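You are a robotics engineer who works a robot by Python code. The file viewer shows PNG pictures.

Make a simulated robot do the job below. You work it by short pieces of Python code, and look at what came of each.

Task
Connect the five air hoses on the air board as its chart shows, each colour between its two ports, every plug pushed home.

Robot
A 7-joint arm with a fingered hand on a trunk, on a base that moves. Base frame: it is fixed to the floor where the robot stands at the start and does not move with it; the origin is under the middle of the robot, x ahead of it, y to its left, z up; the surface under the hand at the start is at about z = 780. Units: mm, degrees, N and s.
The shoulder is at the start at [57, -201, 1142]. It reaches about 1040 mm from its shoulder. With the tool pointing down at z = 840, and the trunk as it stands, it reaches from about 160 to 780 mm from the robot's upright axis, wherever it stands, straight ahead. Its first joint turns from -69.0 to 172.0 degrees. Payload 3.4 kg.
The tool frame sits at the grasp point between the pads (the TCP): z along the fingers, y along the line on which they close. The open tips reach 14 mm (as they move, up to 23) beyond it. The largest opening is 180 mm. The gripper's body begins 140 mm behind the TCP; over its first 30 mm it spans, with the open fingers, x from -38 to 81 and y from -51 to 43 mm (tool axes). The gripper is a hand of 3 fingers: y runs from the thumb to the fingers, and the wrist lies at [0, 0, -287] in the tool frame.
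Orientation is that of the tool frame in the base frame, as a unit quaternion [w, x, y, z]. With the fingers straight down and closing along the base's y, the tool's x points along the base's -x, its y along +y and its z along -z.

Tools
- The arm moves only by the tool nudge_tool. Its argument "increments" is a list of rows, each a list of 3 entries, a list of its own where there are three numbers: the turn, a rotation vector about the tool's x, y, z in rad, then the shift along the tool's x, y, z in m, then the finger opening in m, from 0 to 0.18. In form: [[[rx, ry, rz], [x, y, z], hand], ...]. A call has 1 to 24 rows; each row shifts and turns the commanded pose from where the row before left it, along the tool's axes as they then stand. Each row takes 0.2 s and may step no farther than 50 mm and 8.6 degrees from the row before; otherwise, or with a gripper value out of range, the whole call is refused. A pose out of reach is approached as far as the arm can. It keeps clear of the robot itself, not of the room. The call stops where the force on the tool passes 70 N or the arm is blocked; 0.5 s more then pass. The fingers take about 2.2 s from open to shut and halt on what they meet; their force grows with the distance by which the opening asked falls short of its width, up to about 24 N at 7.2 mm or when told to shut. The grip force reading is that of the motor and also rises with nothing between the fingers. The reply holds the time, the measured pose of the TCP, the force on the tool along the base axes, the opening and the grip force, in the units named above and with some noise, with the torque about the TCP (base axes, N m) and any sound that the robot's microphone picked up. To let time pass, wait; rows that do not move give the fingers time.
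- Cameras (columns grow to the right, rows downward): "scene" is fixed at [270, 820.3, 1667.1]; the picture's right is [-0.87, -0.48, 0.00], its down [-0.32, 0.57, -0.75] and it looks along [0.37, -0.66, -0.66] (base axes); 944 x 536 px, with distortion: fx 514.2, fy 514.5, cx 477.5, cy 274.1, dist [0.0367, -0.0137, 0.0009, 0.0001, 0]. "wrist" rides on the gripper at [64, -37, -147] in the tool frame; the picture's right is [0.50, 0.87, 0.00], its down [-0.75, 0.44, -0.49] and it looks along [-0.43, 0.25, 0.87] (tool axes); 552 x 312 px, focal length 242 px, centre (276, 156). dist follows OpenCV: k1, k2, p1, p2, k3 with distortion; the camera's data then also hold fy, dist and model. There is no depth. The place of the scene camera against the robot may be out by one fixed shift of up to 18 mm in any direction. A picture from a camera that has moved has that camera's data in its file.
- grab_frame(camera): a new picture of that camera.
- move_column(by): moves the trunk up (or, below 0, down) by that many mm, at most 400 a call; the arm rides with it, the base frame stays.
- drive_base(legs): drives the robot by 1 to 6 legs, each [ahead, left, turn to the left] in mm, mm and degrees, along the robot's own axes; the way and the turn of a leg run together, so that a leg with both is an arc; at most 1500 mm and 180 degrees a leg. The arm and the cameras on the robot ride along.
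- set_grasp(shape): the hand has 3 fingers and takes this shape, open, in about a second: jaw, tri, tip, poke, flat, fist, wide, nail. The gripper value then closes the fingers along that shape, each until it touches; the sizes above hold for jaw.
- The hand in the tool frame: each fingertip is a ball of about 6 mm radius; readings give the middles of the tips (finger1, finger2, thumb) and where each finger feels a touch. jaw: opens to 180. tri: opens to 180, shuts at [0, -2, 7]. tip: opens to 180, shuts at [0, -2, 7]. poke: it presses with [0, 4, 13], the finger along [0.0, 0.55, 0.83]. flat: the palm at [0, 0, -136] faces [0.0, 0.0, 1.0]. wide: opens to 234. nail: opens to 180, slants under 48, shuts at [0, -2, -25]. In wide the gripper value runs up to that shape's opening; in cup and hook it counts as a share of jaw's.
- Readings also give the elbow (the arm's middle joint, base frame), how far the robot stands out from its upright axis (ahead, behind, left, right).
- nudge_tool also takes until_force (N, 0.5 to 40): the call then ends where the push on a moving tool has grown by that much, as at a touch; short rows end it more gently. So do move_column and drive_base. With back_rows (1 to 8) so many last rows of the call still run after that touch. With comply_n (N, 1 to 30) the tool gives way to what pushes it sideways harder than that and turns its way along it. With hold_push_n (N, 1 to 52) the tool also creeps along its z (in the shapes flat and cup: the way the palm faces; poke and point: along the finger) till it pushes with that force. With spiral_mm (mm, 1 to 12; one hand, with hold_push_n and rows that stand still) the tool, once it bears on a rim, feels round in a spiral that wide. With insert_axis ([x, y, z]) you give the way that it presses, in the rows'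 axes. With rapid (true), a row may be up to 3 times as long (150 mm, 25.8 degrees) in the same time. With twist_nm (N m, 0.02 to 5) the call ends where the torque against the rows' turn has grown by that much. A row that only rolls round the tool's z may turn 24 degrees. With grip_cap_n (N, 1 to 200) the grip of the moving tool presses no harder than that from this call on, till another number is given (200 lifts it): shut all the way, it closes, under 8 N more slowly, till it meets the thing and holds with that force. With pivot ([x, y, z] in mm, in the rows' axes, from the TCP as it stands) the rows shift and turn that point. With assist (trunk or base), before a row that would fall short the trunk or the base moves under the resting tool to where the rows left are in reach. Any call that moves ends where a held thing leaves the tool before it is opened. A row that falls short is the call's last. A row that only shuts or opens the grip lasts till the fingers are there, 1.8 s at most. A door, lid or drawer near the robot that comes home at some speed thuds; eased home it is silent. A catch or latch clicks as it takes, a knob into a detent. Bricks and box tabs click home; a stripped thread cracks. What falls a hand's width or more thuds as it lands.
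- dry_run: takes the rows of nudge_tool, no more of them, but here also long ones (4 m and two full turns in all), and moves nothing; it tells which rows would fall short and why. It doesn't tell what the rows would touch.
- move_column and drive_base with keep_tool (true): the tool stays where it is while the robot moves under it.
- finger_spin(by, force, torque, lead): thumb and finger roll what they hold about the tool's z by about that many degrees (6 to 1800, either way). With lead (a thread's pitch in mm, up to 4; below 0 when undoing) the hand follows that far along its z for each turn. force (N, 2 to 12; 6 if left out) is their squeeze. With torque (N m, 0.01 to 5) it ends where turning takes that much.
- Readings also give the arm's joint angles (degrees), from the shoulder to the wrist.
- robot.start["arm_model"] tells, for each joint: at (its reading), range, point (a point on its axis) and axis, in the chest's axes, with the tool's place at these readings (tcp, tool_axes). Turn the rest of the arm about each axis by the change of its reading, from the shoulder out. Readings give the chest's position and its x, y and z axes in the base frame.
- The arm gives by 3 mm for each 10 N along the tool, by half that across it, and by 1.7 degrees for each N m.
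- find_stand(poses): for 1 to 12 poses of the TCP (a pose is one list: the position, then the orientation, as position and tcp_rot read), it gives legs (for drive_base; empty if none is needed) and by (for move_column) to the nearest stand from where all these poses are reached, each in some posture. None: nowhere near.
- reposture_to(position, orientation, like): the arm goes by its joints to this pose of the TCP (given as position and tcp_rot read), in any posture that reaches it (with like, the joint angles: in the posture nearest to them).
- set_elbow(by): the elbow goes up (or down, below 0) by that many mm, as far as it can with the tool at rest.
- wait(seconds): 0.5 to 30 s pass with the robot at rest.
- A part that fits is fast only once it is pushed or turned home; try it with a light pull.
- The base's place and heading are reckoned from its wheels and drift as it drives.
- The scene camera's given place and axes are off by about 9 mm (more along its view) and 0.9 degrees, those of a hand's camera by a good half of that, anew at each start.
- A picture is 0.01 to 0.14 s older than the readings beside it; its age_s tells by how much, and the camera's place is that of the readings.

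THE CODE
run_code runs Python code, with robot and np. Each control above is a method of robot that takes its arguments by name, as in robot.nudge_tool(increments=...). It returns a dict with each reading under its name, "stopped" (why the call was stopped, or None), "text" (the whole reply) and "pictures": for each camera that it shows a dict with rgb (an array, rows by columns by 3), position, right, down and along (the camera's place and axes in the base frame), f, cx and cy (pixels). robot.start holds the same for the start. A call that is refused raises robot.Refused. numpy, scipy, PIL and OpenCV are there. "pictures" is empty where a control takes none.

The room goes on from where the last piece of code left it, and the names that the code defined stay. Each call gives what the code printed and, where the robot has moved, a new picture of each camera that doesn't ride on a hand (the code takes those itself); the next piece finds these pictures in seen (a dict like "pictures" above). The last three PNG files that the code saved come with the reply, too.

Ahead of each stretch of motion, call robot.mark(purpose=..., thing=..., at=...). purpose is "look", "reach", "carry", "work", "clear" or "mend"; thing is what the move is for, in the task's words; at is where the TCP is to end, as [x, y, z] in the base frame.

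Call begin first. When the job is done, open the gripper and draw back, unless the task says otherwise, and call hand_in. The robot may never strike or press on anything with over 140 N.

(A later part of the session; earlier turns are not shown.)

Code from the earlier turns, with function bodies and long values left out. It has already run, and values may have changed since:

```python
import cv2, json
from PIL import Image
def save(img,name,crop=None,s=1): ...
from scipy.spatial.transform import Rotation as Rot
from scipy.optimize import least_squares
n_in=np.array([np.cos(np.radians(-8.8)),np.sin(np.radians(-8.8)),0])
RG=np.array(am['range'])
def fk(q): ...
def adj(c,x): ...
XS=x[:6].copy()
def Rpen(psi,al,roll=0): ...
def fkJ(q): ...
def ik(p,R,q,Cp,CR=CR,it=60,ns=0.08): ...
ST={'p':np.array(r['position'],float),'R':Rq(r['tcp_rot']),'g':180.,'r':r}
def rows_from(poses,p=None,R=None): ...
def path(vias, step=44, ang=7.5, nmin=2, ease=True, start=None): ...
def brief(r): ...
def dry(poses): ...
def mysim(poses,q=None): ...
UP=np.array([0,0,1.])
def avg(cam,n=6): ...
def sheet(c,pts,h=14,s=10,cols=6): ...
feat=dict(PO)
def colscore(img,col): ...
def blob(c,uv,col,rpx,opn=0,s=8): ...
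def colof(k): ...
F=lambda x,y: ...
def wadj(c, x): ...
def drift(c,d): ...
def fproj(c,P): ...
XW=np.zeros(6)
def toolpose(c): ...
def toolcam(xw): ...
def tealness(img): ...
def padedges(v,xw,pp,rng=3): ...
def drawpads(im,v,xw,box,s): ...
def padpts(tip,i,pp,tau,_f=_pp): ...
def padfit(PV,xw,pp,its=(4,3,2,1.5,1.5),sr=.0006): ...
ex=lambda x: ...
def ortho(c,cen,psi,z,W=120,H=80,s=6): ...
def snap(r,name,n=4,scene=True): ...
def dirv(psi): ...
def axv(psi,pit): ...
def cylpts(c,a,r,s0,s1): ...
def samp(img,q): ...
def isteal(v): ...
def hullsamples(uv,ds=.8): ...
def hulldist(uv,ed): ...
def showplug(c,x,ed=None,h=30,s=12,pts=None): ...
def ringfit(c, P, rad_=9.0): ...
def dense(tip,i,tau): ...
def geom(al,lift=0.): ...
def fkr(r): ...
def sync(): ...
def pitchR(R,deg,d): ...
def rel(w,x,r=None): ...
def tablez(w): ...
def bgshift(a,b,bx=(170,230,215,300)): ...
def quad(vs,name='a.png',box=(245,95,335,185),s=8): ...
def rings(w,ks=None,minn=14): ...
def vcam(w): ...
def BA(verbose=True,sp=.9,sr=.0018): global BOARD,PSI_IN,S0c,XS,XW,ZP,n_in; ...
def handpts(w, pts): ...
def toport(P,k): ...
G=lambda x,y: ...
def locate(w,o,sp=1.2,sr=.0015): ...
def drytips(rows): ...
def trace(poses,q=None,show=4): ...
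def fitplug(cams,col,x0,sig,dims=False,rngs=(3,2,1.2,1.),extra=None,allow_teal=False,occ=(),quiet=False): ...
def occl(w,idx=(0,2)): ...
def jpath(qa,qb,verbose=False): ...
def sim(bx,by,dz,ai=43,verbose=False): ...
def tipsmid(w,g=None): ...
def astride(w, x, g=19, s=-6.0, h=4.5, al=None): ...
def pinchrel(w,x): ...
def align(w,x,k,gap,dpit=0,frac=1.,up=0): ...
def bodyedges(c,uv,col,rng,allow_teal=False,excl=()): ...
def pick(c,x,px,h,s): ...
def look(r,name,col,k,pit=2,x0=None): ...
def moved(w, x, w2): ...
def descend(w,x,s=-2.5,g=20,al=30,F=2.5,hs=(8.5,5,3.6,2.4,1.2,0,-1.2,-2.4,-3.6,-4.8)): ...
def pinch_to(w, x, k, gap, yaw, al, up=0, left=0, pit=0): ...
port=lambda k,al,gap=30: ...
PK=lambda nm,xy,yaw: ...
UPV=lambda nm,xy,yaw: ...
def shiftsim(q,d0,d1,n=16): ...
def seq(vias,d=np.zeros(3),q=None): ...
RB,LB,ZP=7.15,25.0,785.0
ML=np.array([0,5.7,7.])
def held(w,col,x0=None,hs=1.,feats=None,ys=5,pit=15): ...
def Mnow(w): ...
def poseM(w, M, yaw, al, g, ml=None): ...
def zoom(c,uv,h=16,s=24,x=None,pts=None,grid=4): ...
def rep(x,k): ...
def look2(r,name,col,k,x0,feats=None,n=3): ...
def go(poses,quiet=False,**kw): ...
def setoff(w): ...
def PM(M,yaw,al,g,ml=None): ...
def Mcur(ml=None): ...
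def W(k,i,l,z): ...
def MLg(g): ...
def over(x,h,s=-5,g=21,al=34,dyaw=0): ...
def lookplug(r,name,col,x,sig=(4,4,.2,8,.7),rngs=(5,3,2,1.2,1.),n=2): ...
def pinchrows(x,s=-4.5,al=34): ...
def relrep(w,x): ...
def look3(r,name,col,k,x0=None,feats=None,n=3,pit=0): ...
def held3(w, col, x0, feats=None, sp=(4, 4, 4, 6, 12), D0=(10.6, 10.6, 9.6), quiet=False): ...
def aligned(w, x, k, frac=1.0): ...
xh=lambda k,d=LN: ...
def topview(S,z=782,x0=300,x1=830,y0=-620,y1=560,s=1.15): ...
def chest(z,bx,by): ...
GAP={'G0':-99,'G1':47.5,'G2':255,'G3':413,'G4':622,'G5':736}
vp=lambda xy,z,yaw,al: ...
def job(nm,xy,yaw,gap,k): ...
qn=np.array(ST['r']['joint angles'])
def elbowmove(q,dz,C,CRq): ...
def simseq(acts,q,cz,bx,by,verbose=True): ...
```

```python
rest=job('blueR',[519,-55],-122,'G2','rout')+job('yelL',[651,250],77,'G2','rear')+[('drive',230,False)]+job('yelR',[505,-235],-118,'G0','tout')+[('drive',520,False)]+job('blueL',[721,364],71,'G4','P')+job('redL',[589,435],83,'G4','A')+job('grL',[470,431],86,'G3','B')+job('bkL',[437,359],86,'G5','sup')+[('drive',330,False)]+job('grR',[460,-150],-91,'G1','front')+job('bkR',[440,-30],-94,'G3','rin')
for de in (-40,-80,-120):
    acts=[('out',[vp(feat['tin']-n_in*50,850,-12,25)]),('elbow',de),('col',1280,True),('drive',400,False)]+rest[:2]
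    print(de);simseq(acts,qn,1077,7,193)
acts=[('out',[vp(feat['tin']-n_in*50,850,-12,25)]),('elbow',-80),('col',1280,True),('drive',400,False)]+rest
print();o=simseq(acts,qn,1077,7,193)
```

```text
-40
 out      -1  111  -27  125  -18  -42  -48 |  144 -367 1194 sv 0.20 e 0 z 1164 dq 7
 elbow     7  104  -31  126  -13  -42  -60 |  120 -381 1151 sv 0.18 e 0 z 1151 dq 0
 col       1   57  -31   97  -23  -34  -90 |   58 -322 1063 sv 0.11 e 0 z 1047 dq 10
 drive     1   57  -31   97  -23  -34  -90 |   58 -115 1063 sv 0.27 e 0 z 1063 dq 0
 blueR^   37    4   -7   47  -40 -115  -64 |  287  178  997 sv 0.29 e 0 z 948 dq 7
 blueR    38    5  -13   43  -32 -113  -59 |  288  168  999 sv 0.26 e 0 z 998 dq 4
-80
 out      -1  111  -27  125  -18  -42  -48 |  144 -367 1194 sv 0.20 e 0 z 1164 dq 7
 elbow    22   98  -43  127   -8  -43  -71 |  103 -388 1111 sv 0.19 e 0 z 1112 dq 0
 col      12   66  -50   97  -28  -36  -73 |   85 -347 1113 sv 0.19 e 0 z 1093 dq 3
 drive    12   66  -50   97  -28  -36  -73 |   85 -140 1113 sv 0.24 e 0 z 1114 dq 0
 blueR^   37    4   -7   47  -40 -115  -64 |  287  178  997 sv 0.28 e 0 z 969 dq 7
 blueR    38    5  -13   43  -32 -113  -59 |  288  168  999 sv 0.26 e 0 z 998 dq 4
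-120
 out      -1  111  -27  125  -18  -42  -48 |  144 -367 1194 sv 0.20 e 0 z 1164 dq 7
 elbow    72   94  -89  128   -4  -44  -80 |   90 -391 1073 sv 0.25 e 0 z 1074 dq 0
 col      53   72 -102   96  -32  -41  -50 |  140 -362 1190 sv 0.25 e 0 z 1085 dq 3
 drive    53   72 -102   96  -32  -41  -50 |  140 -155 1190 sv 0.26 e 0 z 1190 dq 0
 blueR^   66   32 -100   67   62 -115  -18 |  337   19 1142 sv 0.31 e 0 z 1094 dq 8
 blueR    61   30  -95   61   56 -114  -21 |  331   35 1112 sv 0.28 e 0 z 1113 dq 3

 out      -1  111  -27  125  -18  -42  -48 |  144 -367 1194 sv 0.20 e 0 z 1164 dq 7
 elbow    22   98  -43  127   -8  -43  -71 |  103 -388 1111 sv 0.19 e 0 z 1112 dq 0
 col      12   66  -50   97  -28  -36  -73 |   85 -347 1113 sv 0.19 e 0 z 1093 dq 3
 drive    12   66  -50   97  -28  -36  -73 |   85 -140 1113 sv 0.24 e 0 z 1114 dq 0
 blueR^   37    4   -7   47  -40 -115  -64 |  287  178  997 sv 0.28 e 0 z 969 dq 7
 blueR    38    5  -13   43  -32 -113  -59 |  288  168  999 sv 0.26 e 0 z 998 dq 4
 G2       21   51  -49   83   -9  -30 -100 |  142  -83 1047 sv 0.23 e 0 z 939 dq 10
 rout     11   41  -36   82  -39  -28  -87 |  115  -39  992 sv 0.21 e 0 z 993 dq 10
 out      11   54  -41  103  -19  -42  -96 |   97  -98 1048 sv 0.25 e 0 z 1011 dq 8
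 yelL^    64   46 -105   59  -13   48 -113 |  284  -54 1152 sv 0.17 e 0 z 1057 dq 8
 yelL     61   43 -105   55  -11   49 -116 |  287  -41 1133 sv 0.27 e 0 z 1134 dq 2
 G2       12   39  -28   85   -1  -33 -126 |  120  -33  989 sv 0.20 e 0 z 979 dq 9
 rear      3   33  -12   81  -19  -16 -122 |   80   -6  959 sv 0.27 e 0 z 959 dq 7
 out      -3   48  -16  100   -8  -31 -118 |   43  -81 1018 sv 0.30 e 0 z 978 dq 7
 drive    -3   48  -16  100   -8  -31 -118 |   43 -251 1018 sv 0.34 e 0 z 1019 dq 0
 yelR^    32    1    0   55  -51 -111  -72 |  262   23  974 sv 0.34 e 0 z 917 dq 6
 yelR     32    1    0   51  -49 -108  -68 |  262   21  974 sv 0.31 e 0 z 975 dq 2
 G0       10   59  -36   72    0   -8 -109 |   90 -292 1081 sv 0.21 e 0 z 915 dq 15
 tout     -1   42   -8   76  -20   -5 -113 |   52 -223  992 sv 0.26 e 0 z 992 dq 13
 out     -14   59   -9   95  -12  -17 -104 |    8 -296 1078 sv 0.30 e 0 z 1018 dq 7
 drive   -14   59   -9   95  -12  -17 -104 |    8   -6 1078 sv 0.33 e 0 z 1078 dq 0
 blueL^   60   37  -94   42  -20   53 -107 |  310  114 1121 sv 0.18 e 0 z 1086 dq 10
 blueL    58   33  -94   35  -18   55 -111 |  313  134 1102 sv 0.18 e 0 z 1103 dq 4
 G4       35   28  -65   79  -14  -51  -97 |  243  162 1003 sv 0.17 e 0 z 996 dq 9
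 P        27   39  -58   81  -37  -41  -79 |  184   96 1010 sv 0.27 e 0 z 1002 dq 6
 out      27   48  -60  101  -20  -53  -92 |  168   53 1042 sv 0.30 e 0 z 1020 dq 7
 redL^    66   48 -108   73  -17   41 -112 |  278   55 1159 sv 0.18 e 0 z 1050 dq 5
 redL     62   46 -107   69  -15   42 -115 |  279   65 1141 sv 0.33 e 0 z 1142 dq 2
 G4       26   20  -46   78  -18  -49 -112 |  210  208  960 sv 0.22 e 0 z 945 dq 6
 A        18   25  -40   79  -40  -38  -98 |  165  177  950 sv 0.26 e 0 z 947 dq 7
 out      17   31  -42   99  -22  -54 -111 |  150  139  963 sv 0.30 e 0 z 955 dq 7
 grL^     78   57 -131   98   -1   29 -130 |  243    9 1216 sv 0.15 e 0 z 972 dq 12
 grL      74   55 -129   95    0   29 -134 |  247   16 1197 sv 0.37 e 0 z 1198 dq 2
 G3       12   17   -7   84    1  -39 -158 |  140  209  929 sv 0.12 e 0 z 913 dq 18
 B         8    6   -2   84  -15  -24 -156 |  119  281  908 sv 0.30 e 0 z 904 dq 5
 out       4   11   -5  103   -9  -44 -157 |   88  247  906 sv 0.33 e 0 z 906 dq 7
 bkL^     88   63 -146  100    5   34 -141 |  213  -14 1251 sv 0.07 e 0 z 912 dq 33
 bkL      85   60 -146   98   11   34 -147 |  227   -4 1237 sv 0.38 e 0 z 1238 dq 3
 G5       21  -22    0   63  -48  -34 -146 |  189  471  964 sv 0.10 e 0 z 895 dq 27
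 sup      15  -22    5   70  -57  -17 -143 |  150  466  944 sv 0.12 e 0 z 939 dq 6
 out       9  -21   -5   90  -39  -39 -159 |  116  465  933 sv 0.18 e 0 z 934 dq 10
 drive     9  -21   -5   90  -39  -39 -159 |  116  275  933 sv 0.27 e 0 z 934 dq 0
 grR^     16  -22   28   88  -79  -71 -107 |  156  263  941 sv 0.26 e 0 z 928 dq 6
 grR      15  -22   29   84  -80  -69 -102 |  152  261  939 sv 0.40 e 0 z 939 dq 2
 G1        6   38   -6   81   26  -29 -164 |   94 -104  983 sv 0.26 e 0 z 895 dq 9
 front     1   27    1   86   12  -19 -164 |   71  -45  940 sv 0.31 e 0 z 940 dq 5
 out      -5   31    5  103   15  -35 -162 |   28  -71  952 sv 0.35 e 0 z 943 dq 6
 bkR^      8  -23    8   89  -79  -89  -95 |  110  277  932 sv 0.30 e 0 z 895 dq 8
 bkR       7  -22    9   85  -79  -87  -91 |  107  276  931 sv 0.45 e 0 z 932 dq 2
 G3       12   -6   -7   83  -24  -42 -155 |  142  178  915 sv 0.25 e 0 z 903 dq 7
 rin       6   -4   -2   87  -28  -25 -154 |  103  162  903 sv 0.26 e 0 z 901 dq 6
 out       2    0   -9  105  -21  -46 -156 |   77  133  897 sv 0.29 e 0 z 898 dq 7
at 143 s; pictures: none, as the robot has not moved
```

```python
rest=job('blueR',[519,-55],-122,'G2','rout')+job('yelL',[651,250],77,'G2','rear')+[('drive',200,False)]+job('yelR',[505,-235],-118,'G0','tout')+[('drive',560,False)]+job('blueL',[721,364],71,'G4','P')+job('redL',[589,435],83,'G4','A')+job('grL',[470,431],86,'G3','B')+job('bkL',[437,359],86,'G5','sup')+[('drive',290,False)]+job('grR',[460,-150],-91,'G1','front')+job('bkR',[440,-30],-94,'G3','rin')
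acts=[('out',[vp(feat['tin']-n_in*50,850,-12,25)]),('elbow',-150),('col',1270,True),('drive',380,False)]+rest
o=simseq(acts,qn,1077,7,193)
```

```text
out      -1  111  -27  125  -18  -42  -48 |  144 -367 1194 sv 0.20 e 0 z 1164 dq 7
 elbow   131   95 -144  128   -1  -46  -88 |   81 -389 1042 sv 0.25 e 0 z 1043 dq 0
 col      89   67 -146   97  -32  -46  -35 |  190 -353 1244 sv 0.25 e 0 z 1065 dq 5
 drive    89   67 -146   97  -32  -46  -35 |  190 -166 1244 sv 0.30 e 0 z 1245 dq 0
 blueR^   84   25 -133   70   89 -100  -11 |  381   38 1218 sv 0.31 e 0 z 1219 dq 7
 blueR    81   23 -133   66   89  -98  -12 |  381   50 1195 sv 0.28 e 0 z 1195 dq 2
 G2       86   51 -146   83  -24  -37  -30 |  279 -106 1228 sv 0.27 e 0 z 1188 dq 7
 rout     82   47 -146   87  -28  -56  -26 |  296  -88 1211 sv 0.31 e 0 z 1212 dq 7
 out      91   57 -146  104  -22  -55  -41 |  251 -131 1252 sv 0.37 e 0 z 1227 dq 6
 yelL^    93   30 -146   60 -153  -49   58 |  369    4 1264 sv 0.14 e 0 z 1252 dq 13
 yelL     88   28 -146   55 -151  -50   56 |  373   15 1238 sv 0.28 e 0 z 1238 dq 3
 G2       82   53 -140   84  -23  -36  -36 |  267 -114 1215 sv 0.16 e 0 z 1216 dq 11
 rear     78   58 -138   81  -42  -45  -22 |  239 -133 1204 sv 0.28 e 0 z 1204 dq 7
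 out      88   69 -140   99  -33  -42  -40 |  180 -171 1242 sv 0.27 e 0 z 1219 dq 6
 drive    88   69 -140   99  -33  -42  -40 |  180 -351 1242 sv 0.27 e 0 z 1243 dq 0
 yelR^    76   33 -116   79   73 -110  -10 |  350 -188 1180 sv 0.32 e 0 z 1181 dq 7
 yelR     73   31 -115   74   71 -108  -11 |  350 -176 1160 sv 0.35 e 0 z 1161 dq 2
 G0       83   65 -140   68  -66  -20    1 |  198 -341 1226 sv 0.12 e 0 z 1160 dq 13
 tout     79   65 -140   76  -56  -41   -9 |  196 -340 1215 sv 0.17 e 0 z 1215 dq 8
 out      90   79 -141   93  -49  -31  -29 |  116 -372 1247 sv 0.20 e 0 z 1230 dq 8
 drive    90   79 -141   93  -49  -31  -29 |  116  -12 1247 sv 0.20 e 0 z 1248 dq 0
 blueL^   85   26 -146   36 -151  -60   66 |  375  206 1216 sv 0.12 e 0 z 1217 dq 13
 blueL    79   23 -146   28 -150  -63   65 |  375  222 1182 sv 0.15 e 0 z 1182 dq 4
 G4       82   31 -139   83   -1  -49  -43 |  358  177 1202 sv 0.13 e 0 z 1171 dq 17
 P        79   43 -140   83  -25  -54  -31 |  310  111 1195 sv 0.37 e 0 z 1195 dq 6
 out      88   52 -141  102  -17  -55  -44 |  277   70 1241 sv 0.37 e 0 z 1212 dq 7
 redL^    95   34 -146   71 -157  -47   54 |  354  159 1279 sv 0.11 e 0 z 1241 dq 16
 redL     91   32 -146   67 -155  -48   52 |  360  169 1255 sv 0.32 e 0 z 1256 dq 2
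 G4       76   34 -130   83   -2  -50  -51 |  342  161 1176 sv 0.13 e 0 z 1173 dq 16
 A        73   41 -129   83  -22  -57  -40 |  313  125 1165 sv 0.38 e 0 z 1165 dq 7
 out      80   49 -130  102  -13  -60  -51 |  290   86 1209 sv 0.39 e 0 z 1181 dq 7
 grL^    100   46 -147   94 -164  -36   49 |  302   93 1298 sv 0.08 e 17 z 1212 dq 20
 grL      95   45 -146   90 -163  -37   46 |  310   99 1274 sv 0.38 e 4 z 1275 dq 3
 G3       48   57  -88   79  -16  -28  -71 |  201   53 1118 sv 0.08 e 0 z 1119 dq 19
 B        41   54  -81   80  -38  -38  -57 |  195   67 1086 sv 0.23 e 0 z 1086 dq 8
 out      44   63  -84  100  -21  -45  -72 |  168   30 1133 sv 0.27 e 0 z 1102 dq 7
 bkL^      5   57  -26   86  -62   67  -96 |   78   44 1056 sv 0.05 e 4 z 1057 dq 37
 bkL       6   55  -27   83  -63   67 -100 |   80   54 1043 sv 0.37 e 0 z 1043 dq 2
 G5       24  -23   43   85 -164   30  -49 |  201  491  951 sv 0.06 e 216 z 886 dq 29
 sup      16  -23   29   81 -164   19  -47 |  156  496  932 sv 0.28 e 167 z 927 dq 6
 out      11  -23   26  102 -164   38  -37 |  127  498  923 sv 0.30 e 86 z 924 dq 8
 drive    11  -23   26  102 -164   39  -36 |  126  228  923 sv 0.34 e 82 z 923 dq 1
 grR^     13  -22   21   90  -79  -77 -105 |  141  229  928 sv 0.34 e 635 z 918 dq 46
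 grR      12  -22   22   86  -80  -75 -101 |  137  228  926 sv 0.43 e 0 z 927 dq 2
 G1        5   32   -2   87   20  -34 -164 |   91 -115  951 sv 0.26 e 0 z 885 dq 9
 front     1   22    2   91    7  -23 -164 |   69  -54  916 sv 0.35 e 0 z 915 dq 5
 out      -4   26    5  107   11  -40 -162 |   32  -80  925 sv 0.37 e 0 z 918 dq 6
 bkR^      7  -23    2   88  -79  -95  -93 |  106  240  923 sv 0.30 e 0 z 885 dq 8
 bkR       6  -22    3   85  -79  -93  -89 |  102  239  921 sv 0.46 e 0 z 922 dq 2
 G3       12   -8  -10   83  -29  -43 -151 |  143  155  908 sv 0.26 e 0 z 896 dq 7
 rin       6   -6   -5   87  -35  -27 -148 |  103  139  895 sv 0.24 e 0 z 892 dq 6
 out       3   -2  -12  105  -26  -48 -153 |   80  113  888 sv 0.28 e 0 z 889 dq 7
at 143 s; pictures: none, as the robot has not moved
```

```python
def release(k,end,yaw,al,g=24):
    p0,R0=ST['p'].copy(),ST['R'].copy();M=Mcur()
    zz=R0[:,2];y0=np.degrees(np.arctan2(zz[1],zz[0]));a0=np.degrees(np.arcsin(-zz[2]))
    first=(p0,R0,20)
    return [first]+path([(p0-n_in*5+UP*4,R0,27),PM(M-n_in*14+UP*26,y0,a0+2,27),PM(end,yaw,al,g)],step=22,ang=7,start=first)
P=release('tin',W('tin',-55,0,865),-12,25)
robot.mark(purpose='clear',thing='red hose plug in throttle IN',at=list(map(float,P[-1][0])))
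r=go(P)
robot.mark(purpose='reach',thing='blue hose plug',at=[519.,-55.,815.])
r=robot.set_elbow(by=-150);ST['r']=r;sync();brief(r)
w=snap(r,'tin_done',n=2,scene=False);locate(w,rings(w));save(w['rgb'],'a.png',None,2)
```

```text
t 144.7 stop None p [637.4, -264.3, 875.1] F [-0.6, 0.4, -1.2] T [-0.01, -0.02, 0.0] w 24.2 gf 0.1 q [5.4, 119.1, -34.9, 129.3, -20.2, -42.5, -41.5] el [143.3, -347.7, 1235.7]
    {'fingertips': [[15.5, 8.9, 6.9], [-15.6, 9.0, 7.2], [0.0, -18.1, 6.6]], "joints allow a turn about the tool's z of": [250.0, -170.0]}
    miss [-0.7  0.6  0.1]
t 147.3 stop None p [637.4, -264.0, 874.8] F [0.8, 0.1, 0.1] T [-0.02, -0.01, 0.01] w 24.2 gf 0.1 q [69.0, 97.9, -84.1, 132.4, -2.3, -45.9, -81.8] el [82.8, -388.4, 1086.6]
    {'fingertips': [[15.5, 8.9, 6.9], [-15.6, 9.0, 7.2], [0.0, -18.1, 6.6]]}
  view [-1.2  -1.3  -0.29] [-0.09  0.04 -0.32] {'rout': 54, 'rear': 55, 'front': 64, 'tin': 43, 'tout': 89} res [[0.3, -0.0], [-0.3, 0.1], [-0.1, -0.0], [-0.1, -0.0], [0.1, 0.0]]
at 147 s; pictures: scene, a.png
```

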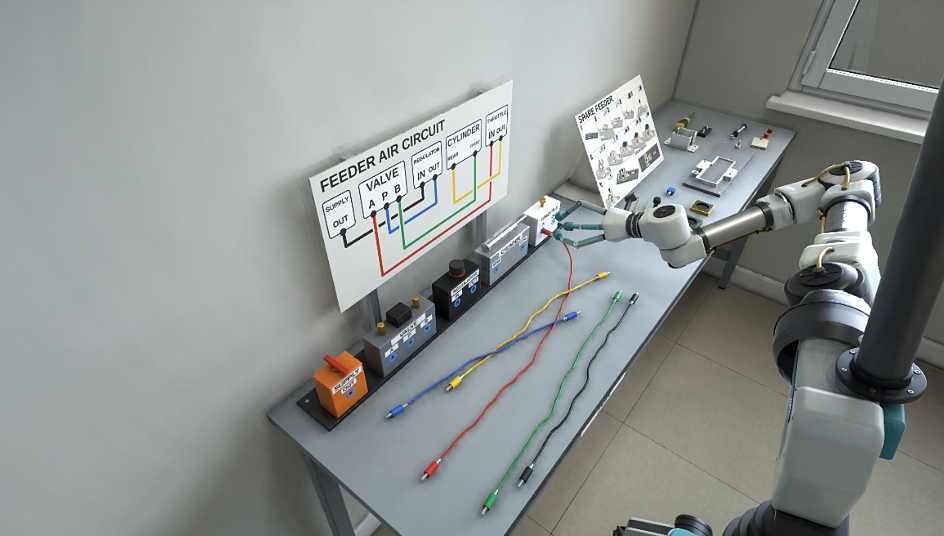

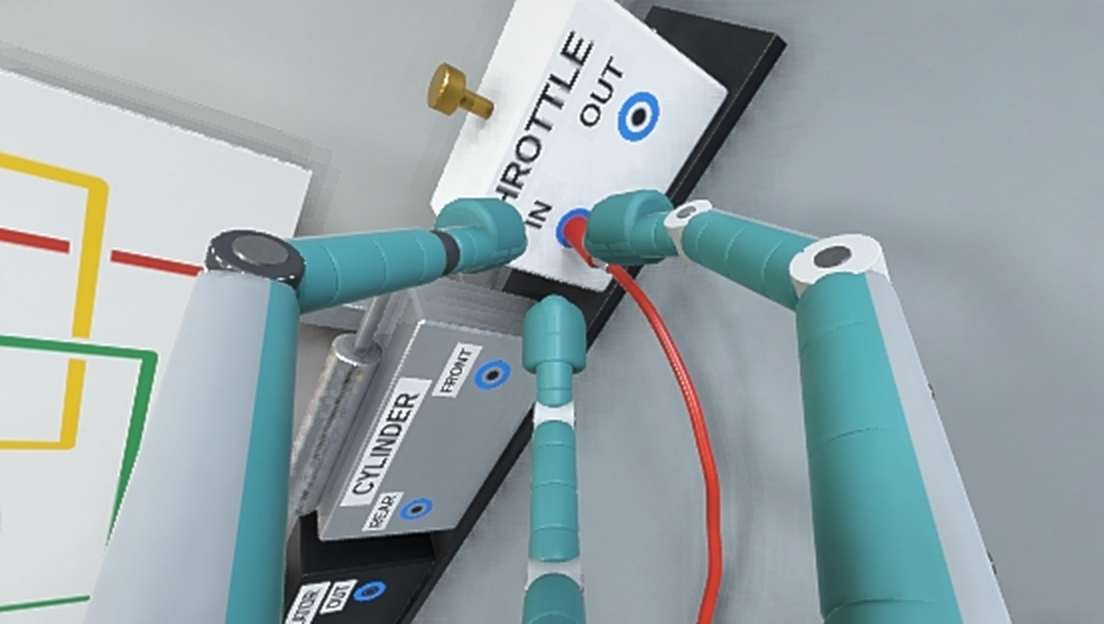

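```python
qn=np.array(r['joint angles'])
for cz,by in [(1270,380),(1330,380)]:
    print(cz);o=simseq([('col',cz,True),('drive',by,False)]+rest[:16],qn,1077,7,193)
```

```text
1270
 col      52   77  -99  103  -29  -43  -55 |  116 -372 1196 sv 0.25 e 0 z 1099 dq 3
 drive    52   77  -99  103  -29  -43  -55 |  116 -185 1196 sv 0.27 e 0 z 1196 dq 0
 blueR^   70   31 -105   70   67 -115  -14 |  347    4 1149 sv 0.32 e 1 z 1087 dq 11
 blueR    65   29 -100   64   62 -114  -17 |  341   17 1119 sv 0.29 e 0 z 1120 dq 3
 G2       76   55 -131   84  -22  -36  -43 |  250 -123 1197 sv 0.26 e 0 z 1131 dq 8
 rout     72   52 -128   86  -32  -52  -36 |  260 -109 1175 sv 0.29 e 0 z 1175 dq 6
 out      79   62 -130  104  -23  -53  -50 |  221 -146 1216 sv 0.34 e 0 z 1190 dq 6
 yelL^    93   30 -146   60 -153  -49   58 |  368    3 1263 sv 0.07 e 0 z 1214 dq 26
 yelL     88   28 -146   55 -151  -50   56 |  372   14 1238 sv 0.28 e 0 z 1238 dq 3
 G2       79   54 -135   84  -22  -36  -39 |  258 -119 1205 sv 0.14 e 0 z 1206 dq 13
 rear     74   59 -132   80  -43  -44  -25 |  228 -137 1194 sv 0.27 e 0 z 1194 dq 7
 out      83   70 -134   99  -33  -41  -42 |  172 -173 1233 sv 0.27 e 0 z 1210 dq 6
 drive    83   70 -134   99  -33  -41  -42 |  172 -353 1233 sv 0.27 e 0 z 1234 dq 0
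 yelR^    72   34 -109   78   68 -113  -12 |  342 -193 1163 sv 0.31 e 0 z 1164 dq 7
 yelR     69   33 -108   74   66 -111  -13 |  340 -182 1141 sv 0.35 e 0 z 1142 dq 2
 G0       76   68 -130   68  -67  -17   -2 |  183 -346 1214 sv 0.10 e 0 z 1144 dq 13
 tout     73   67 -130   76  -58  -38  -12 |  181 -345 1203 sv 0.15 e 0 z 1203 dq 8
 out      82   80 -131   93  -48  -30  -32 |  108 -373 1239 sv 0.19 e 0 z 1218 dq 8
1330
 col      48   71 -100   94  -36  -43  -47 |  135 -360 1226 sv 0.25 e 0 z 1102 dq 4
 drive    48   71 -100   94  -36  -43  -47 |  135 -173 1226 sv 0.27 e 0 z 1227 dq 0
 blueR^   56   26  -88   56   49 -115  -23 |  326   41 1134 sv 0.25 e 0 z 1106 dq 7
 blueR    52   21  -82   47   42 -112  -27 |  321   69 1109 sv 0.20 e 0 z 1110 dq 5
 G2       59   53 -113   73  -29  -32  -43 |  238 -108 1191 sv 0.16 e 0 z 1106 dq 8
 rout     55   50 -111   75  -40  -47  -37 |  240  -94 1168 sv 0.26 e 0 z 1169 dq 6
 out      60   60 -112   96  -29  -50  -51 |  208 -136 1213 sv 0.31 e 0 z 1184 dq 7
 yelL^    83   27 -143   49 -153  -52   56 |  371   23 1266 sv 0.08 e 0 z 1216 dq 21
 yelL     78   24 -143   43 -152  -54   56 |  370   38 1235 sv 0.22 e 0 z 1236 dq 4
 G2       57   53 -110   73  -29  -32  -45 |  233 -109 1186 sv 0.13 e 0 z 1187 dq 13
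 rear     51   56 -105   69  -53  -38  -26 |  205 -124 1178 sv 0.23 e 0 z 1179 dq 9
 out      56   68 -107   90  -39  -38  -43 |  162 -164 1228 sv 0.24 e 0 z 1196 dq 7
 drive    56   68 -107   90  -39  -38  -43 |  162 -344 1228 sv 0.25 e 0 z 1229 dq 0
 yelR^    57   30  -92   66   51 -115  -19 |  317 -167 1144 sv 0.29 e 0 z 1121 dq 7
 yelR     52   27  -87   59   44 -113  -23 |  309 -146 1115 sv 0.28 e 0 z 1116 dq 4
 G0       59   63 -112   57  -80  -17    6 |  191 -328 1220 sv 0.10 e 0 z 1122 dq 14
 tout     53   63 -110   65  -67  -36   -8 |  179 -328 1204 sv 0.14 e 0 z 1204 dq 10
 out      57   75 -110   85  -55  -31  -25 |  123 -363 1256 sv 0.19 e 0 z 1223 dq 7
at 147 s; pictures: none, as the robot has not moved
```

```python
r=robot.move_column(by=193,keep_tool=True);ST['r']=r;brief(r)
r=robot.drive_base(legs=[[0,187,0]]);ST['r']=r;sync();brief(r);print(r['robot x, y, heading'],r['chest position'],r['chest axes'])
w=snap(r,'drv3',n=3,scene=True);locate(w,rings(w));setoff(w);print(ST['off'],Mcur())
save(w['rgb'],'a.png',None,2);Sx=adj(w['S'],XS);Image.fromarray(topview(Sx)).save('b.png')
```

```text
t 150.9 stop None p [637.5, -263.9, 874.6] F [-0.9, -0.4, -0.1] T [-0.01, 0.0, -0.03] w 24.2 gf 0.1 q [52.7, 77.6, -97.4, 104.4, -29.0, -43.3, -56.8] el [127.8, -373.7, 1190.2]
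    {'fingertips': [[15.5, 8.9, 6.9], [-15.6, 9.0, 7.2], [0.0, -18.1, 6.6]]}
t 152.6 stop None p [635.5, -85.9, 872.4] F [-0.4, -0.4, 0.3] T [0.06, -0.01, 0.02] w 24.2 gf 0.2 q [52.5, 77.7, -97.3, 103.8, -29.5, -42.5, -56.0] el [122.9, -186.0, 1190.8]
    {'fingertips': [[15.5, 8.9, 6.9], [-15.6, 9.0, 7.2], [0.0, -18.1, 6.6]]}
[1.6, 381.6, 0.8] [11.6, 373.1, 1266.2] [[0.9996, 0.0116, -0.027], [-0.0114, 0.9999, 0.0067], [0.0271, -0.0064, 0.9996]]
  view [-2.49 -1.59 -0.45] [-0.06  0.07 -0.54] {'A': 17, 'P': 48, 'B': 54, 'rin': 58, 'rout': 62, 'rear': 41, 'front': 91} res [[-0.4, 0.4], [0.3, -0.1], [0.3, -0.1], [-0.1, -0.2], [-0.4, 0.2], [-0.3, 0.1], [0.2, -0.0]]
[1.02 2.97 2.15] [638.46 -89.57 861.4 ]
at 153 s; pictures: scene, a.png, b.png
```

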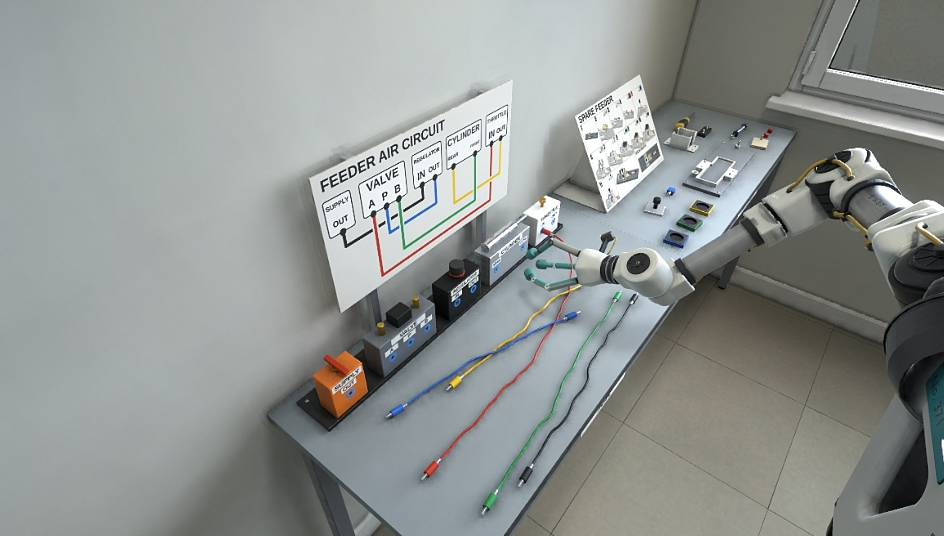

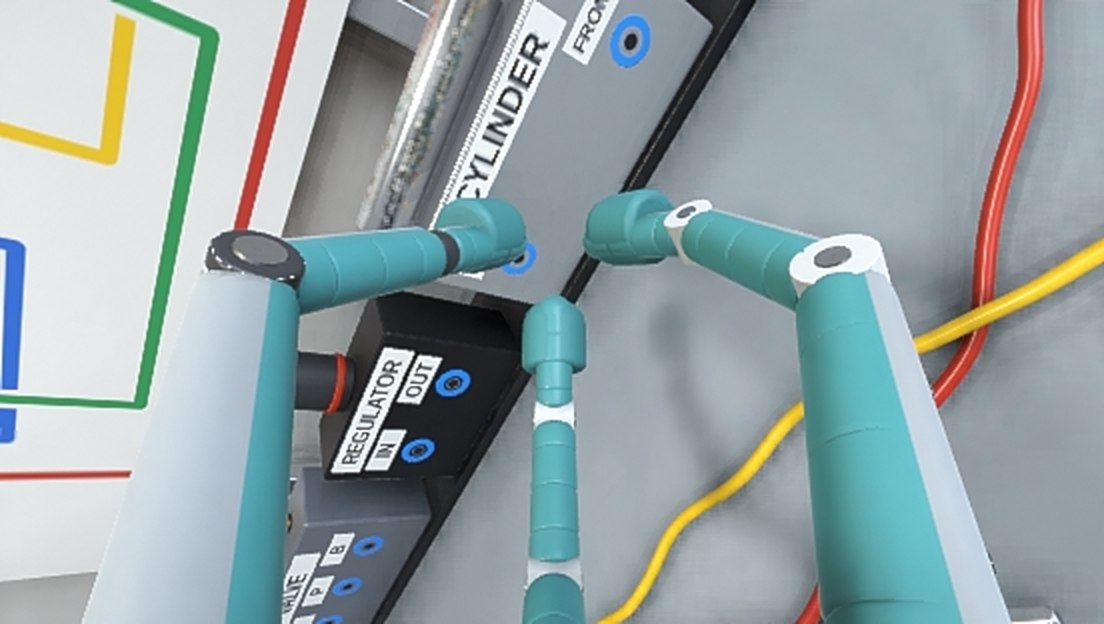

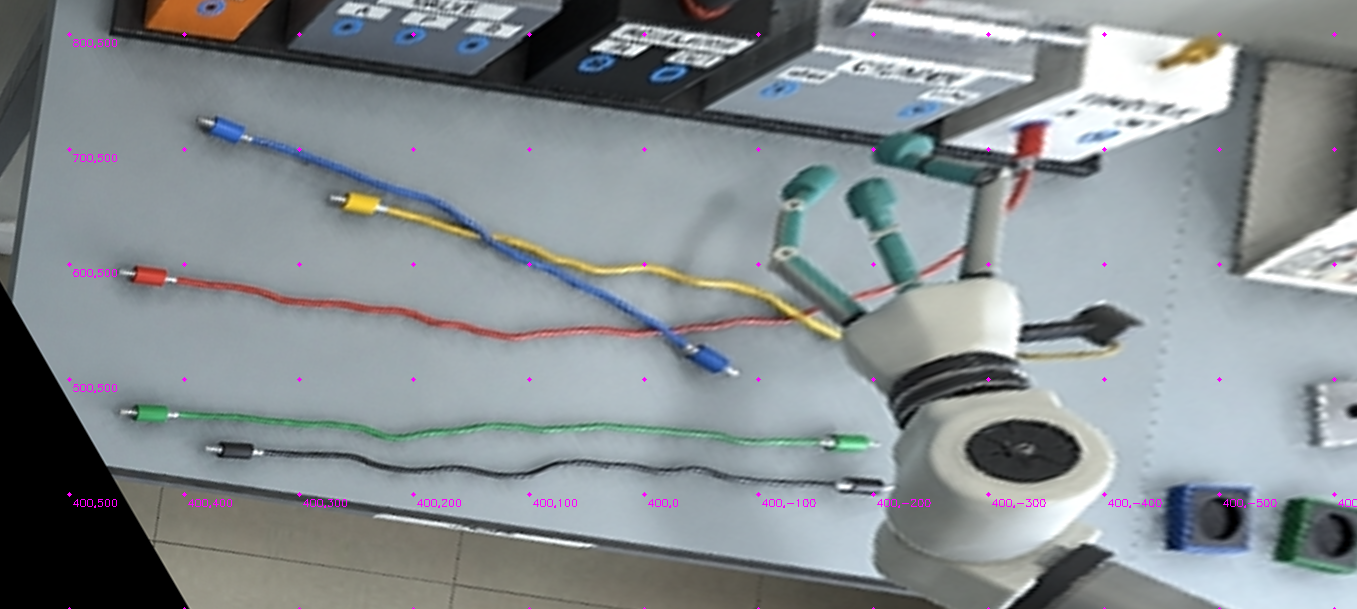

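```python
_locate0=locate
def locate(w,o,sp=2.5,sr=.004):
    # starts from the last known frame correction; ports that carry a plug are left out
    o={k:v for k,v in o.items() if k not in DONE or v[2]>70}
    c0=wadj(w,XW);pr=np.r_[FR['dv'][:3]+np.cross(FR['dv'][3:],c0['position']-FR['c']),FR['dv'][3:]]
    ks=list(o);w['dv']=pr;w['o']=o
    if not ks: print('  no ports in view');return
    wt=np.array([[.25 if o[k][2]>50 else .5] for k in ks])
    f=lambda dv:np.r_[((fproj(adj(c0,dv),np.array([feat[k] for k in ks]))-np.array([o[k][0] for k in ks]))/wt).ravel(),(dv-pr)/[sp,sp,sp,sr,sr,sr]]
    s=least_squares(f,pr,x_scale=[1,1,1,.002,.002,.002],loss='soft_l1',f_scale=2);w['dv']=s.x
    if len(ks)>=2: FR.update(dv=(s.x+pr)/2 if not FR.pop('fresh',False) else s.x,c=c0['position'].copy())
    print('  view',s.x[:3],np.degrees(s.x[3:]),{k:o[k][2] for k in ks},'res',np.abs(s.fun[:-6].reshape(-1,2)*wt).max().round(1))
DONE={'tin'};FR={'dv':w['dv'].copy(),'c':wadj(w,XW)['position'].copy()}
def setoff(w):
    M=handpts(w,ML)[0];ST['off']=ST['p']+ST['R']@ML-M;ST['Mref']=M
def PM(M,yaw,al,g,ml=None):
    ml=ML if ml is None else ml;dz=FR['dv'][5];R=Rpen(yaw-np.degrees(dz),al);M=np.array(M,float)
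    return (M+ST['off']-np.cross([0,0,dz],M-ST['Mref'])-R@ml,R,g)
def Mcur(ml=None):
    M=ST['p']+ST['R']@(ML if ml is None else ml)-ST['off'];return M+np.cross([0,0,FR['dv'][5]],M-ST['Mref'])
setoff(w)
def sceneplug(S,col,x0):
    x,ed=fitplug([S],col,np.r_[x0[:2],ZP,x0[2],0],[6,6,.1,4,.5],rngs=(1.2,1.2,1.2));Image.fromarray(showplug(S,x,ed[0],16,20)).save('c.png');return x
x=sceneplug(Sx,'blue',[521,-55,-122])
tgt=over(x,22,s=-4)
robot.mark(purpose='reach',thing='blue hose plug (right end)',at=list(map(float,tgt[0])))
P=path([PM([570,-75,845],-70,31,22),tgt],step=40,ang=8);print(len(P));trace(P);dry(P)
```

```text
blue fit [ 517.45  -51.75  785.   -121.32    0.01] sd [1.57 2.48 0.1  3.5  0.5 ] n [28] rms 0.18
15
3 [ 53.  66. -96. 113.  -5. -82. -60.] 0.0 [ 177. -161. 1147.] sv 0.49
7 [  53.   50.  -88.  104.   15. -112.  -49.] 0.0 [ 248.  -94. 1096.] sv 0.569
11 [  74.   38. -109.   88.   57. -115.  -18.] 0.0 [ 337.  -32. 1157.] sv 0.438
14 [  74.   32. -108.   74.   71. -115.  -12.] 0.0 [ 355.   -1. 1154.] sv 0.348
15 rows; every row is in reach
fingertips at the last pose, as now bent (base frame): [[506.0, -34.0, 810.0], [534.0, -51.0, 811.0], [512.0, -55.0, 833.0]]
at 153 s; pictures: scene, c.png
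```

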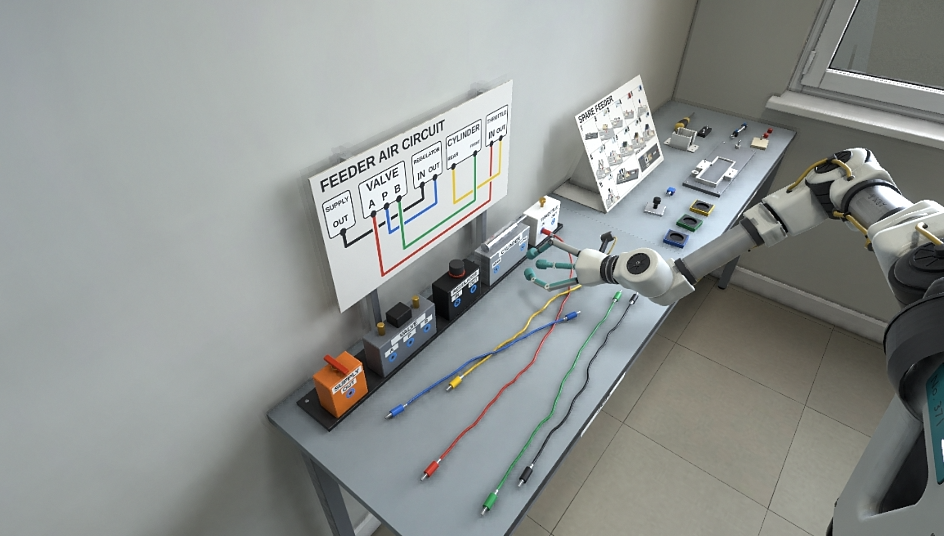

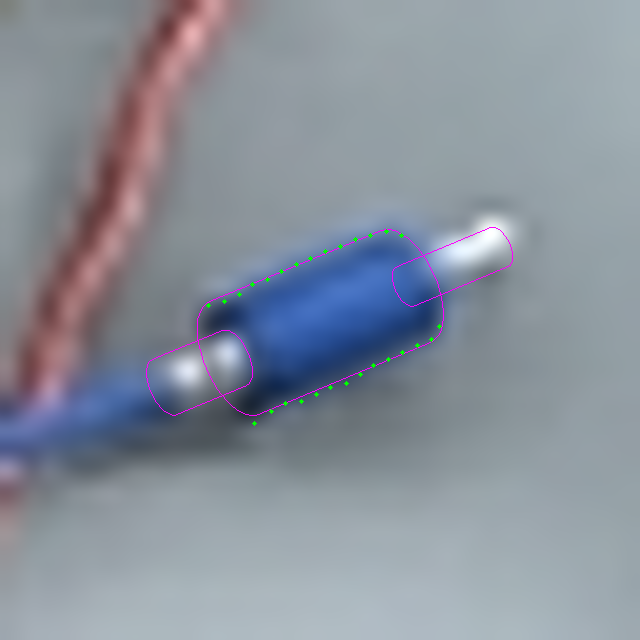

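```python
r=go(P,grip_cap_n=2.5)
w,x=lookplug(r,'blueR_1','blue',x);save(w['rgb'],'b.png',None,2)
def plugmap(w,x,al=34,s=-4):
    # the table around the plug from above, with the two fingers' footprints
    im=ortho(vcam(w),x[:3]-axv(x[3],0)*15,x[3],781,W=60,H=60,s=6)
    for sg in (1,-1):
        for a_,l_,rr in ((s,14.5,4.7),(s-4.5,22,2),(s-32,38,7)):
            cv2.circle(im,(int((a_+15+60)*6),int((60-sg*l_)*6)),int(rr*6),(255,255,0),1)
    return im
Image.fromarray(plugmap(w,x)).save('c.png')
```

```text
t 156.1 stop None p [520.3, -42.5, 823.8] F [-0.1, 0.0, 0.3] T [0.01, -0.01, -0.01] w 23.2 gf 0.1 q [73.7, 33.1, -106.9, 75.3, 69.7, -116.1, -11.4] el [352.5, 3.3, 1149.3]
    {'fingertips': [[15.7, 8.1, 6.9], [-14.8, 10.0, 7.4], [0.0, -18.1, 6.6]], "joints allow a turn about the tool's z of": [180.0, -160.0]}
    miss [-0.6  2.8  3.6]
  view [-1.52 -2.   -1.63] [-0.03  0.11 -0.58] {'front': 69} res 0.0
blue fit [ 516.74  -52.31  784.97 -120.47    0.39] sd [0.14 0.26 0.2  0.64 0.81] n [67] rms 0.49
  tips rel [-5.16 -2.29 24.98]
at 156 s; pictures: scene, a.png, b.png, c.png
```

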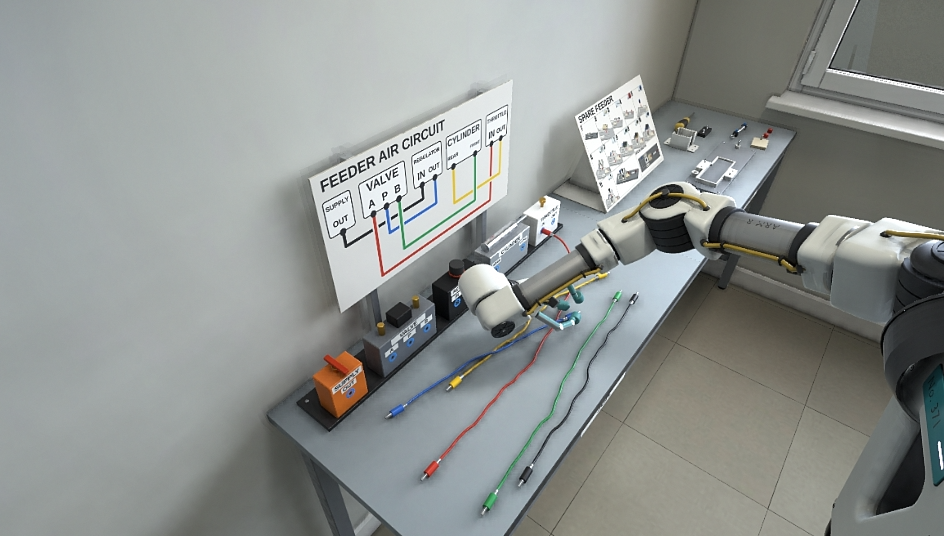

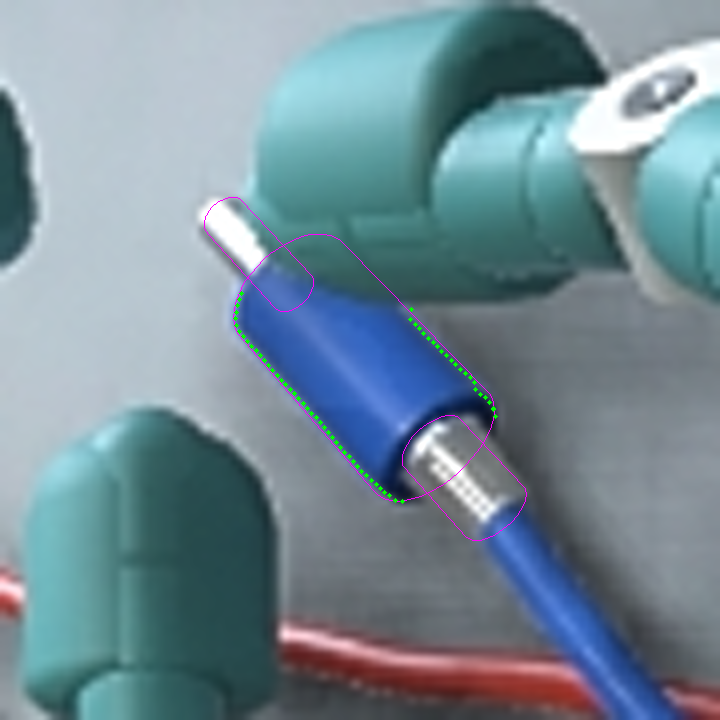

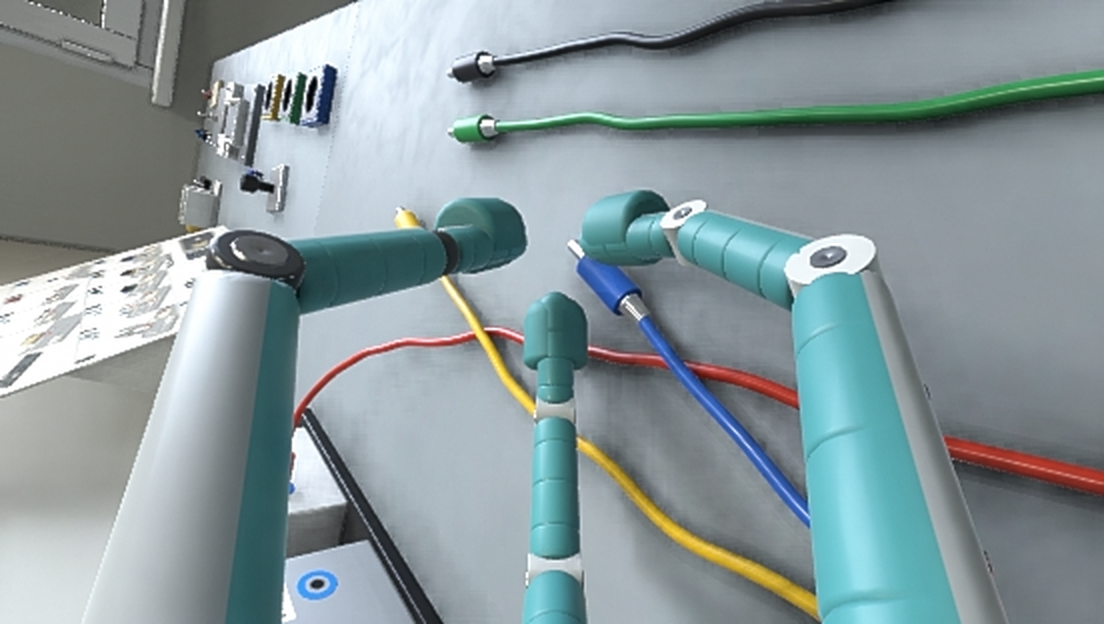

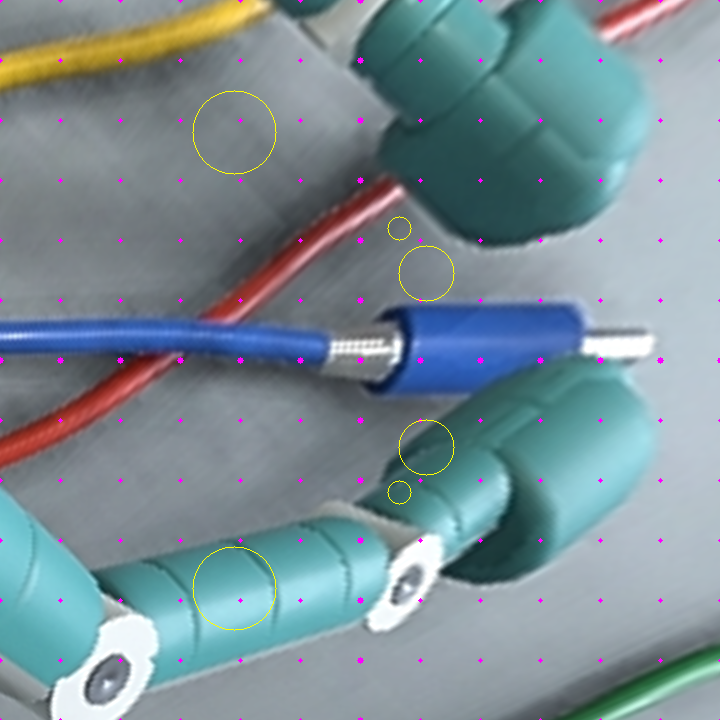

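```python
def descend2(x,s=-4,al=34,h0=16):
    return [over(x,h0,s,21,al),over(x,10.5,s,21,al),over(x,5.5,s,21,al),over(x,1.5,s,21,al),over(x,-.6,s,21,al)]
x[:3]+=np.cross(UP,axv(x[3],0))*.4
P=descend2(x,-3.5,35.5,18)
robot.mark(purpose='reach',thing='blue hose plug (right end)',at=list(map(float,P[-1][0])))
r=go(P)
w,x=lookplug(r,'blueR_2','blue',x,rngs=(3,2,1.2,1.))
```

```text
t 157.6 stop None p [523.2, -44.6, 798.0] F [0.0, 0.6, 2.4] T [-0.04, -0.02, 0.01] w 23.8 gf 0.1 q [76.0, 31.2, -114.9, 73.1, 74.0, -108.6, -10.9] el [362.1, 10.4, 1164.2]
    {'fingertips': [[15.7, 8.1, 6.9], [-14.9, 6.7, 7.8], [0.0, -18.1, 6.6]], 'touch': [[21.9, 16.3, 7.5], None, None], "joints allow a turn about the tool's z of": [180.0, -160.0]}
    miss [1.  3.7 3.4]
  no ports in view
blue fit [ 516.66  -51.    784.95 -120.19    0.62] sd [0.09 0.26 0.2  0.54 0.88] n [89] rms 0.6
  tips rel [-5.07  1.55 -1.25]
at 158 s; pictures: scene, a.png
```

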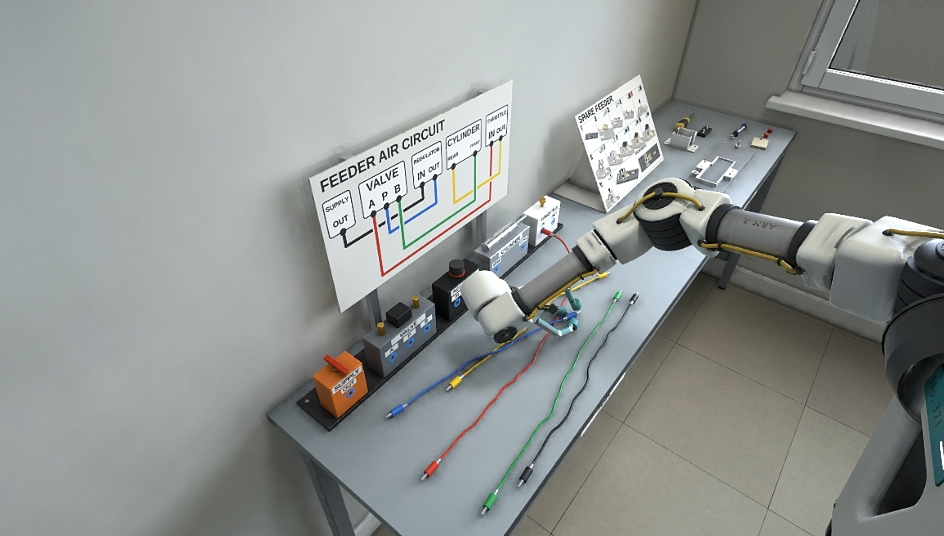

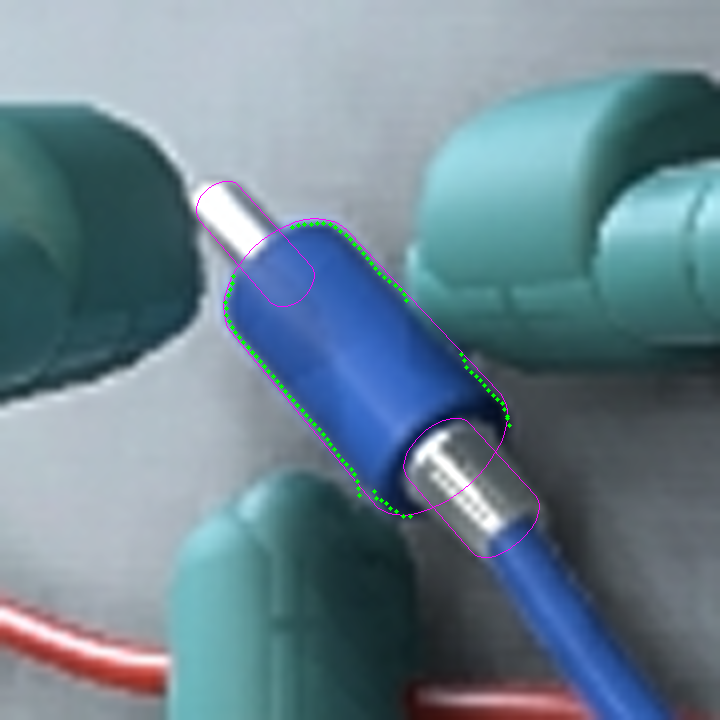

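```python
c=vcam(w);x,ed=fitplug([c],'blue',np.r_[x[:2],783.9,x[3],0],[3,3,.1,3,.5],occ=occl(w),allow_teal=True)
def pinch(x,s=-4,al=34):
    r=go([over(x,-1.3,s,15,al),over(x,-1.9,s,11,al)],grip_cap_n=2.5)
    cap=float(np.clip((r['grip_width']/2+6-11.5)/.9,2.2,4.2));print('  cap',round(cap,1));return r,cap
def lookheld(r,name,col,k='tin',pit=8,dyaw=0):
    w=snap(r,name,n=2,scene=False);locate(w,rings(w));setoff(w);c=vcam(w);zz=w['R'][:,2];psi=np.degrees(np.arctan2(zz[1],zz[0]))+dyaw
    x,ed=held(w,col,x0=np.r_[Mcur()+axv(psi,pit)*4,psi,pit]);print('  pinch',toport(Mcur(),k),'plug',toport(x[:3],k))
    Image.fromarray(showplug(c,x,ed[0],45,8)).save('a.png');save(w['rgb'],'b.png',None,2);return w,x
r,cap=pinch(x,-4,35.5)
if not r['stopped']:
    M0=Mcur();G=258
    vias=[PM(M0+UP*4,x[3],35,11),PM(M0+UP*12,x[3]+2,32,11),PM([575,-68,802],-95,27,11),PM([640,-62,802],-55,26,11),PM(W('tin',-48,G-18,802),-20,26,11),PM(W('tin',-32,G,802),-9,27,11),PM(W('tin',-11,G,800.5),-8,30,11)]
    robot.mark(purpose='carry',thing='blue hose plug to the plate edge, to seat it in the fingers',at=list(map(float,vias[-1][0])))
    P=[vias[0]]+path(vias[1:],step=24,ang=7,start=vias[0]);print(len(P))
    r=go(P,grip_cap_n=cap)
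    w,x=lookheld(r,'blueR_3','blue',dyaw=-6)
```

```text
blue fit [ 516.57  -52.13  783.91 -120.17    0.59] sd [0.09 0.19 0.1  0.51 0.81] n [88] rms 0.63
t 158.7 stop None p [523.1, -45.1, 794.1] F [0.2, 1.2, 3.8] T [0.01, -0.06, 0.01] w 19.1 gf 2.6 q [75.7, 31.0, -114.9, 72.6, 73.8, -108.3, -11.1] el [362.2, 7.9, 1158.3]
    {'fingertips': [[11.4, 4.2, 5.2], [-11.9, 3.8, 6.2], [-1.0, -13.1, 5.6]], 'touch': [[13.9, 9.4, 5.6], [-7.3, 3.8, 6.9], None], "joints allow a turn about the tool's z of": [180.0, -160.0]}
    miss [2.1 3.3 3.2]
  cap 4.2
20
t 163.5 stop None p [721.3, -16.5, 810.1] F [0.0, -0.3, -0.1] T [0.01, 0.03, -0.01] w 15.1 gf 4.9 q [72.7, 59.8, -121.6, 88.6, -22.6, -38.9, -50.8] el [234.9, -136.9, 1181.4]
    {'fingertips': [[10.8, 5.5, 6.2], [-10.9, 4.4, 7.0], [0.3, -9.2, 4.6]], 'touch': [[7.3, 5.1, 7.3], [-6.7, 4.5, 7.0], None], "joints allow a turn about the tool's z of": [360.0, -140.0]}
    miss [0.1 2.7 1.3]
  view [-2.6  -2.4  -0.25] [-0.2   0.09 -0.64] {'B': 46, 'rin': 87, 'rout': 101, 'rear': 139} res 1.0
blue fit [727.98 -20.99 801.2  -16.26  11.38] sd [0.72 0.26 0.65 1.61 2.88] n [46] rms 1.07
  pinch at [-3.59  0.41 -0.63] yaw off -8.6
  pinch [ -9.72 258.17 -28.53] plug [ -6.4  257.31 -26.79]
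at 164 s; pictures: scene, a.png, b.png
```

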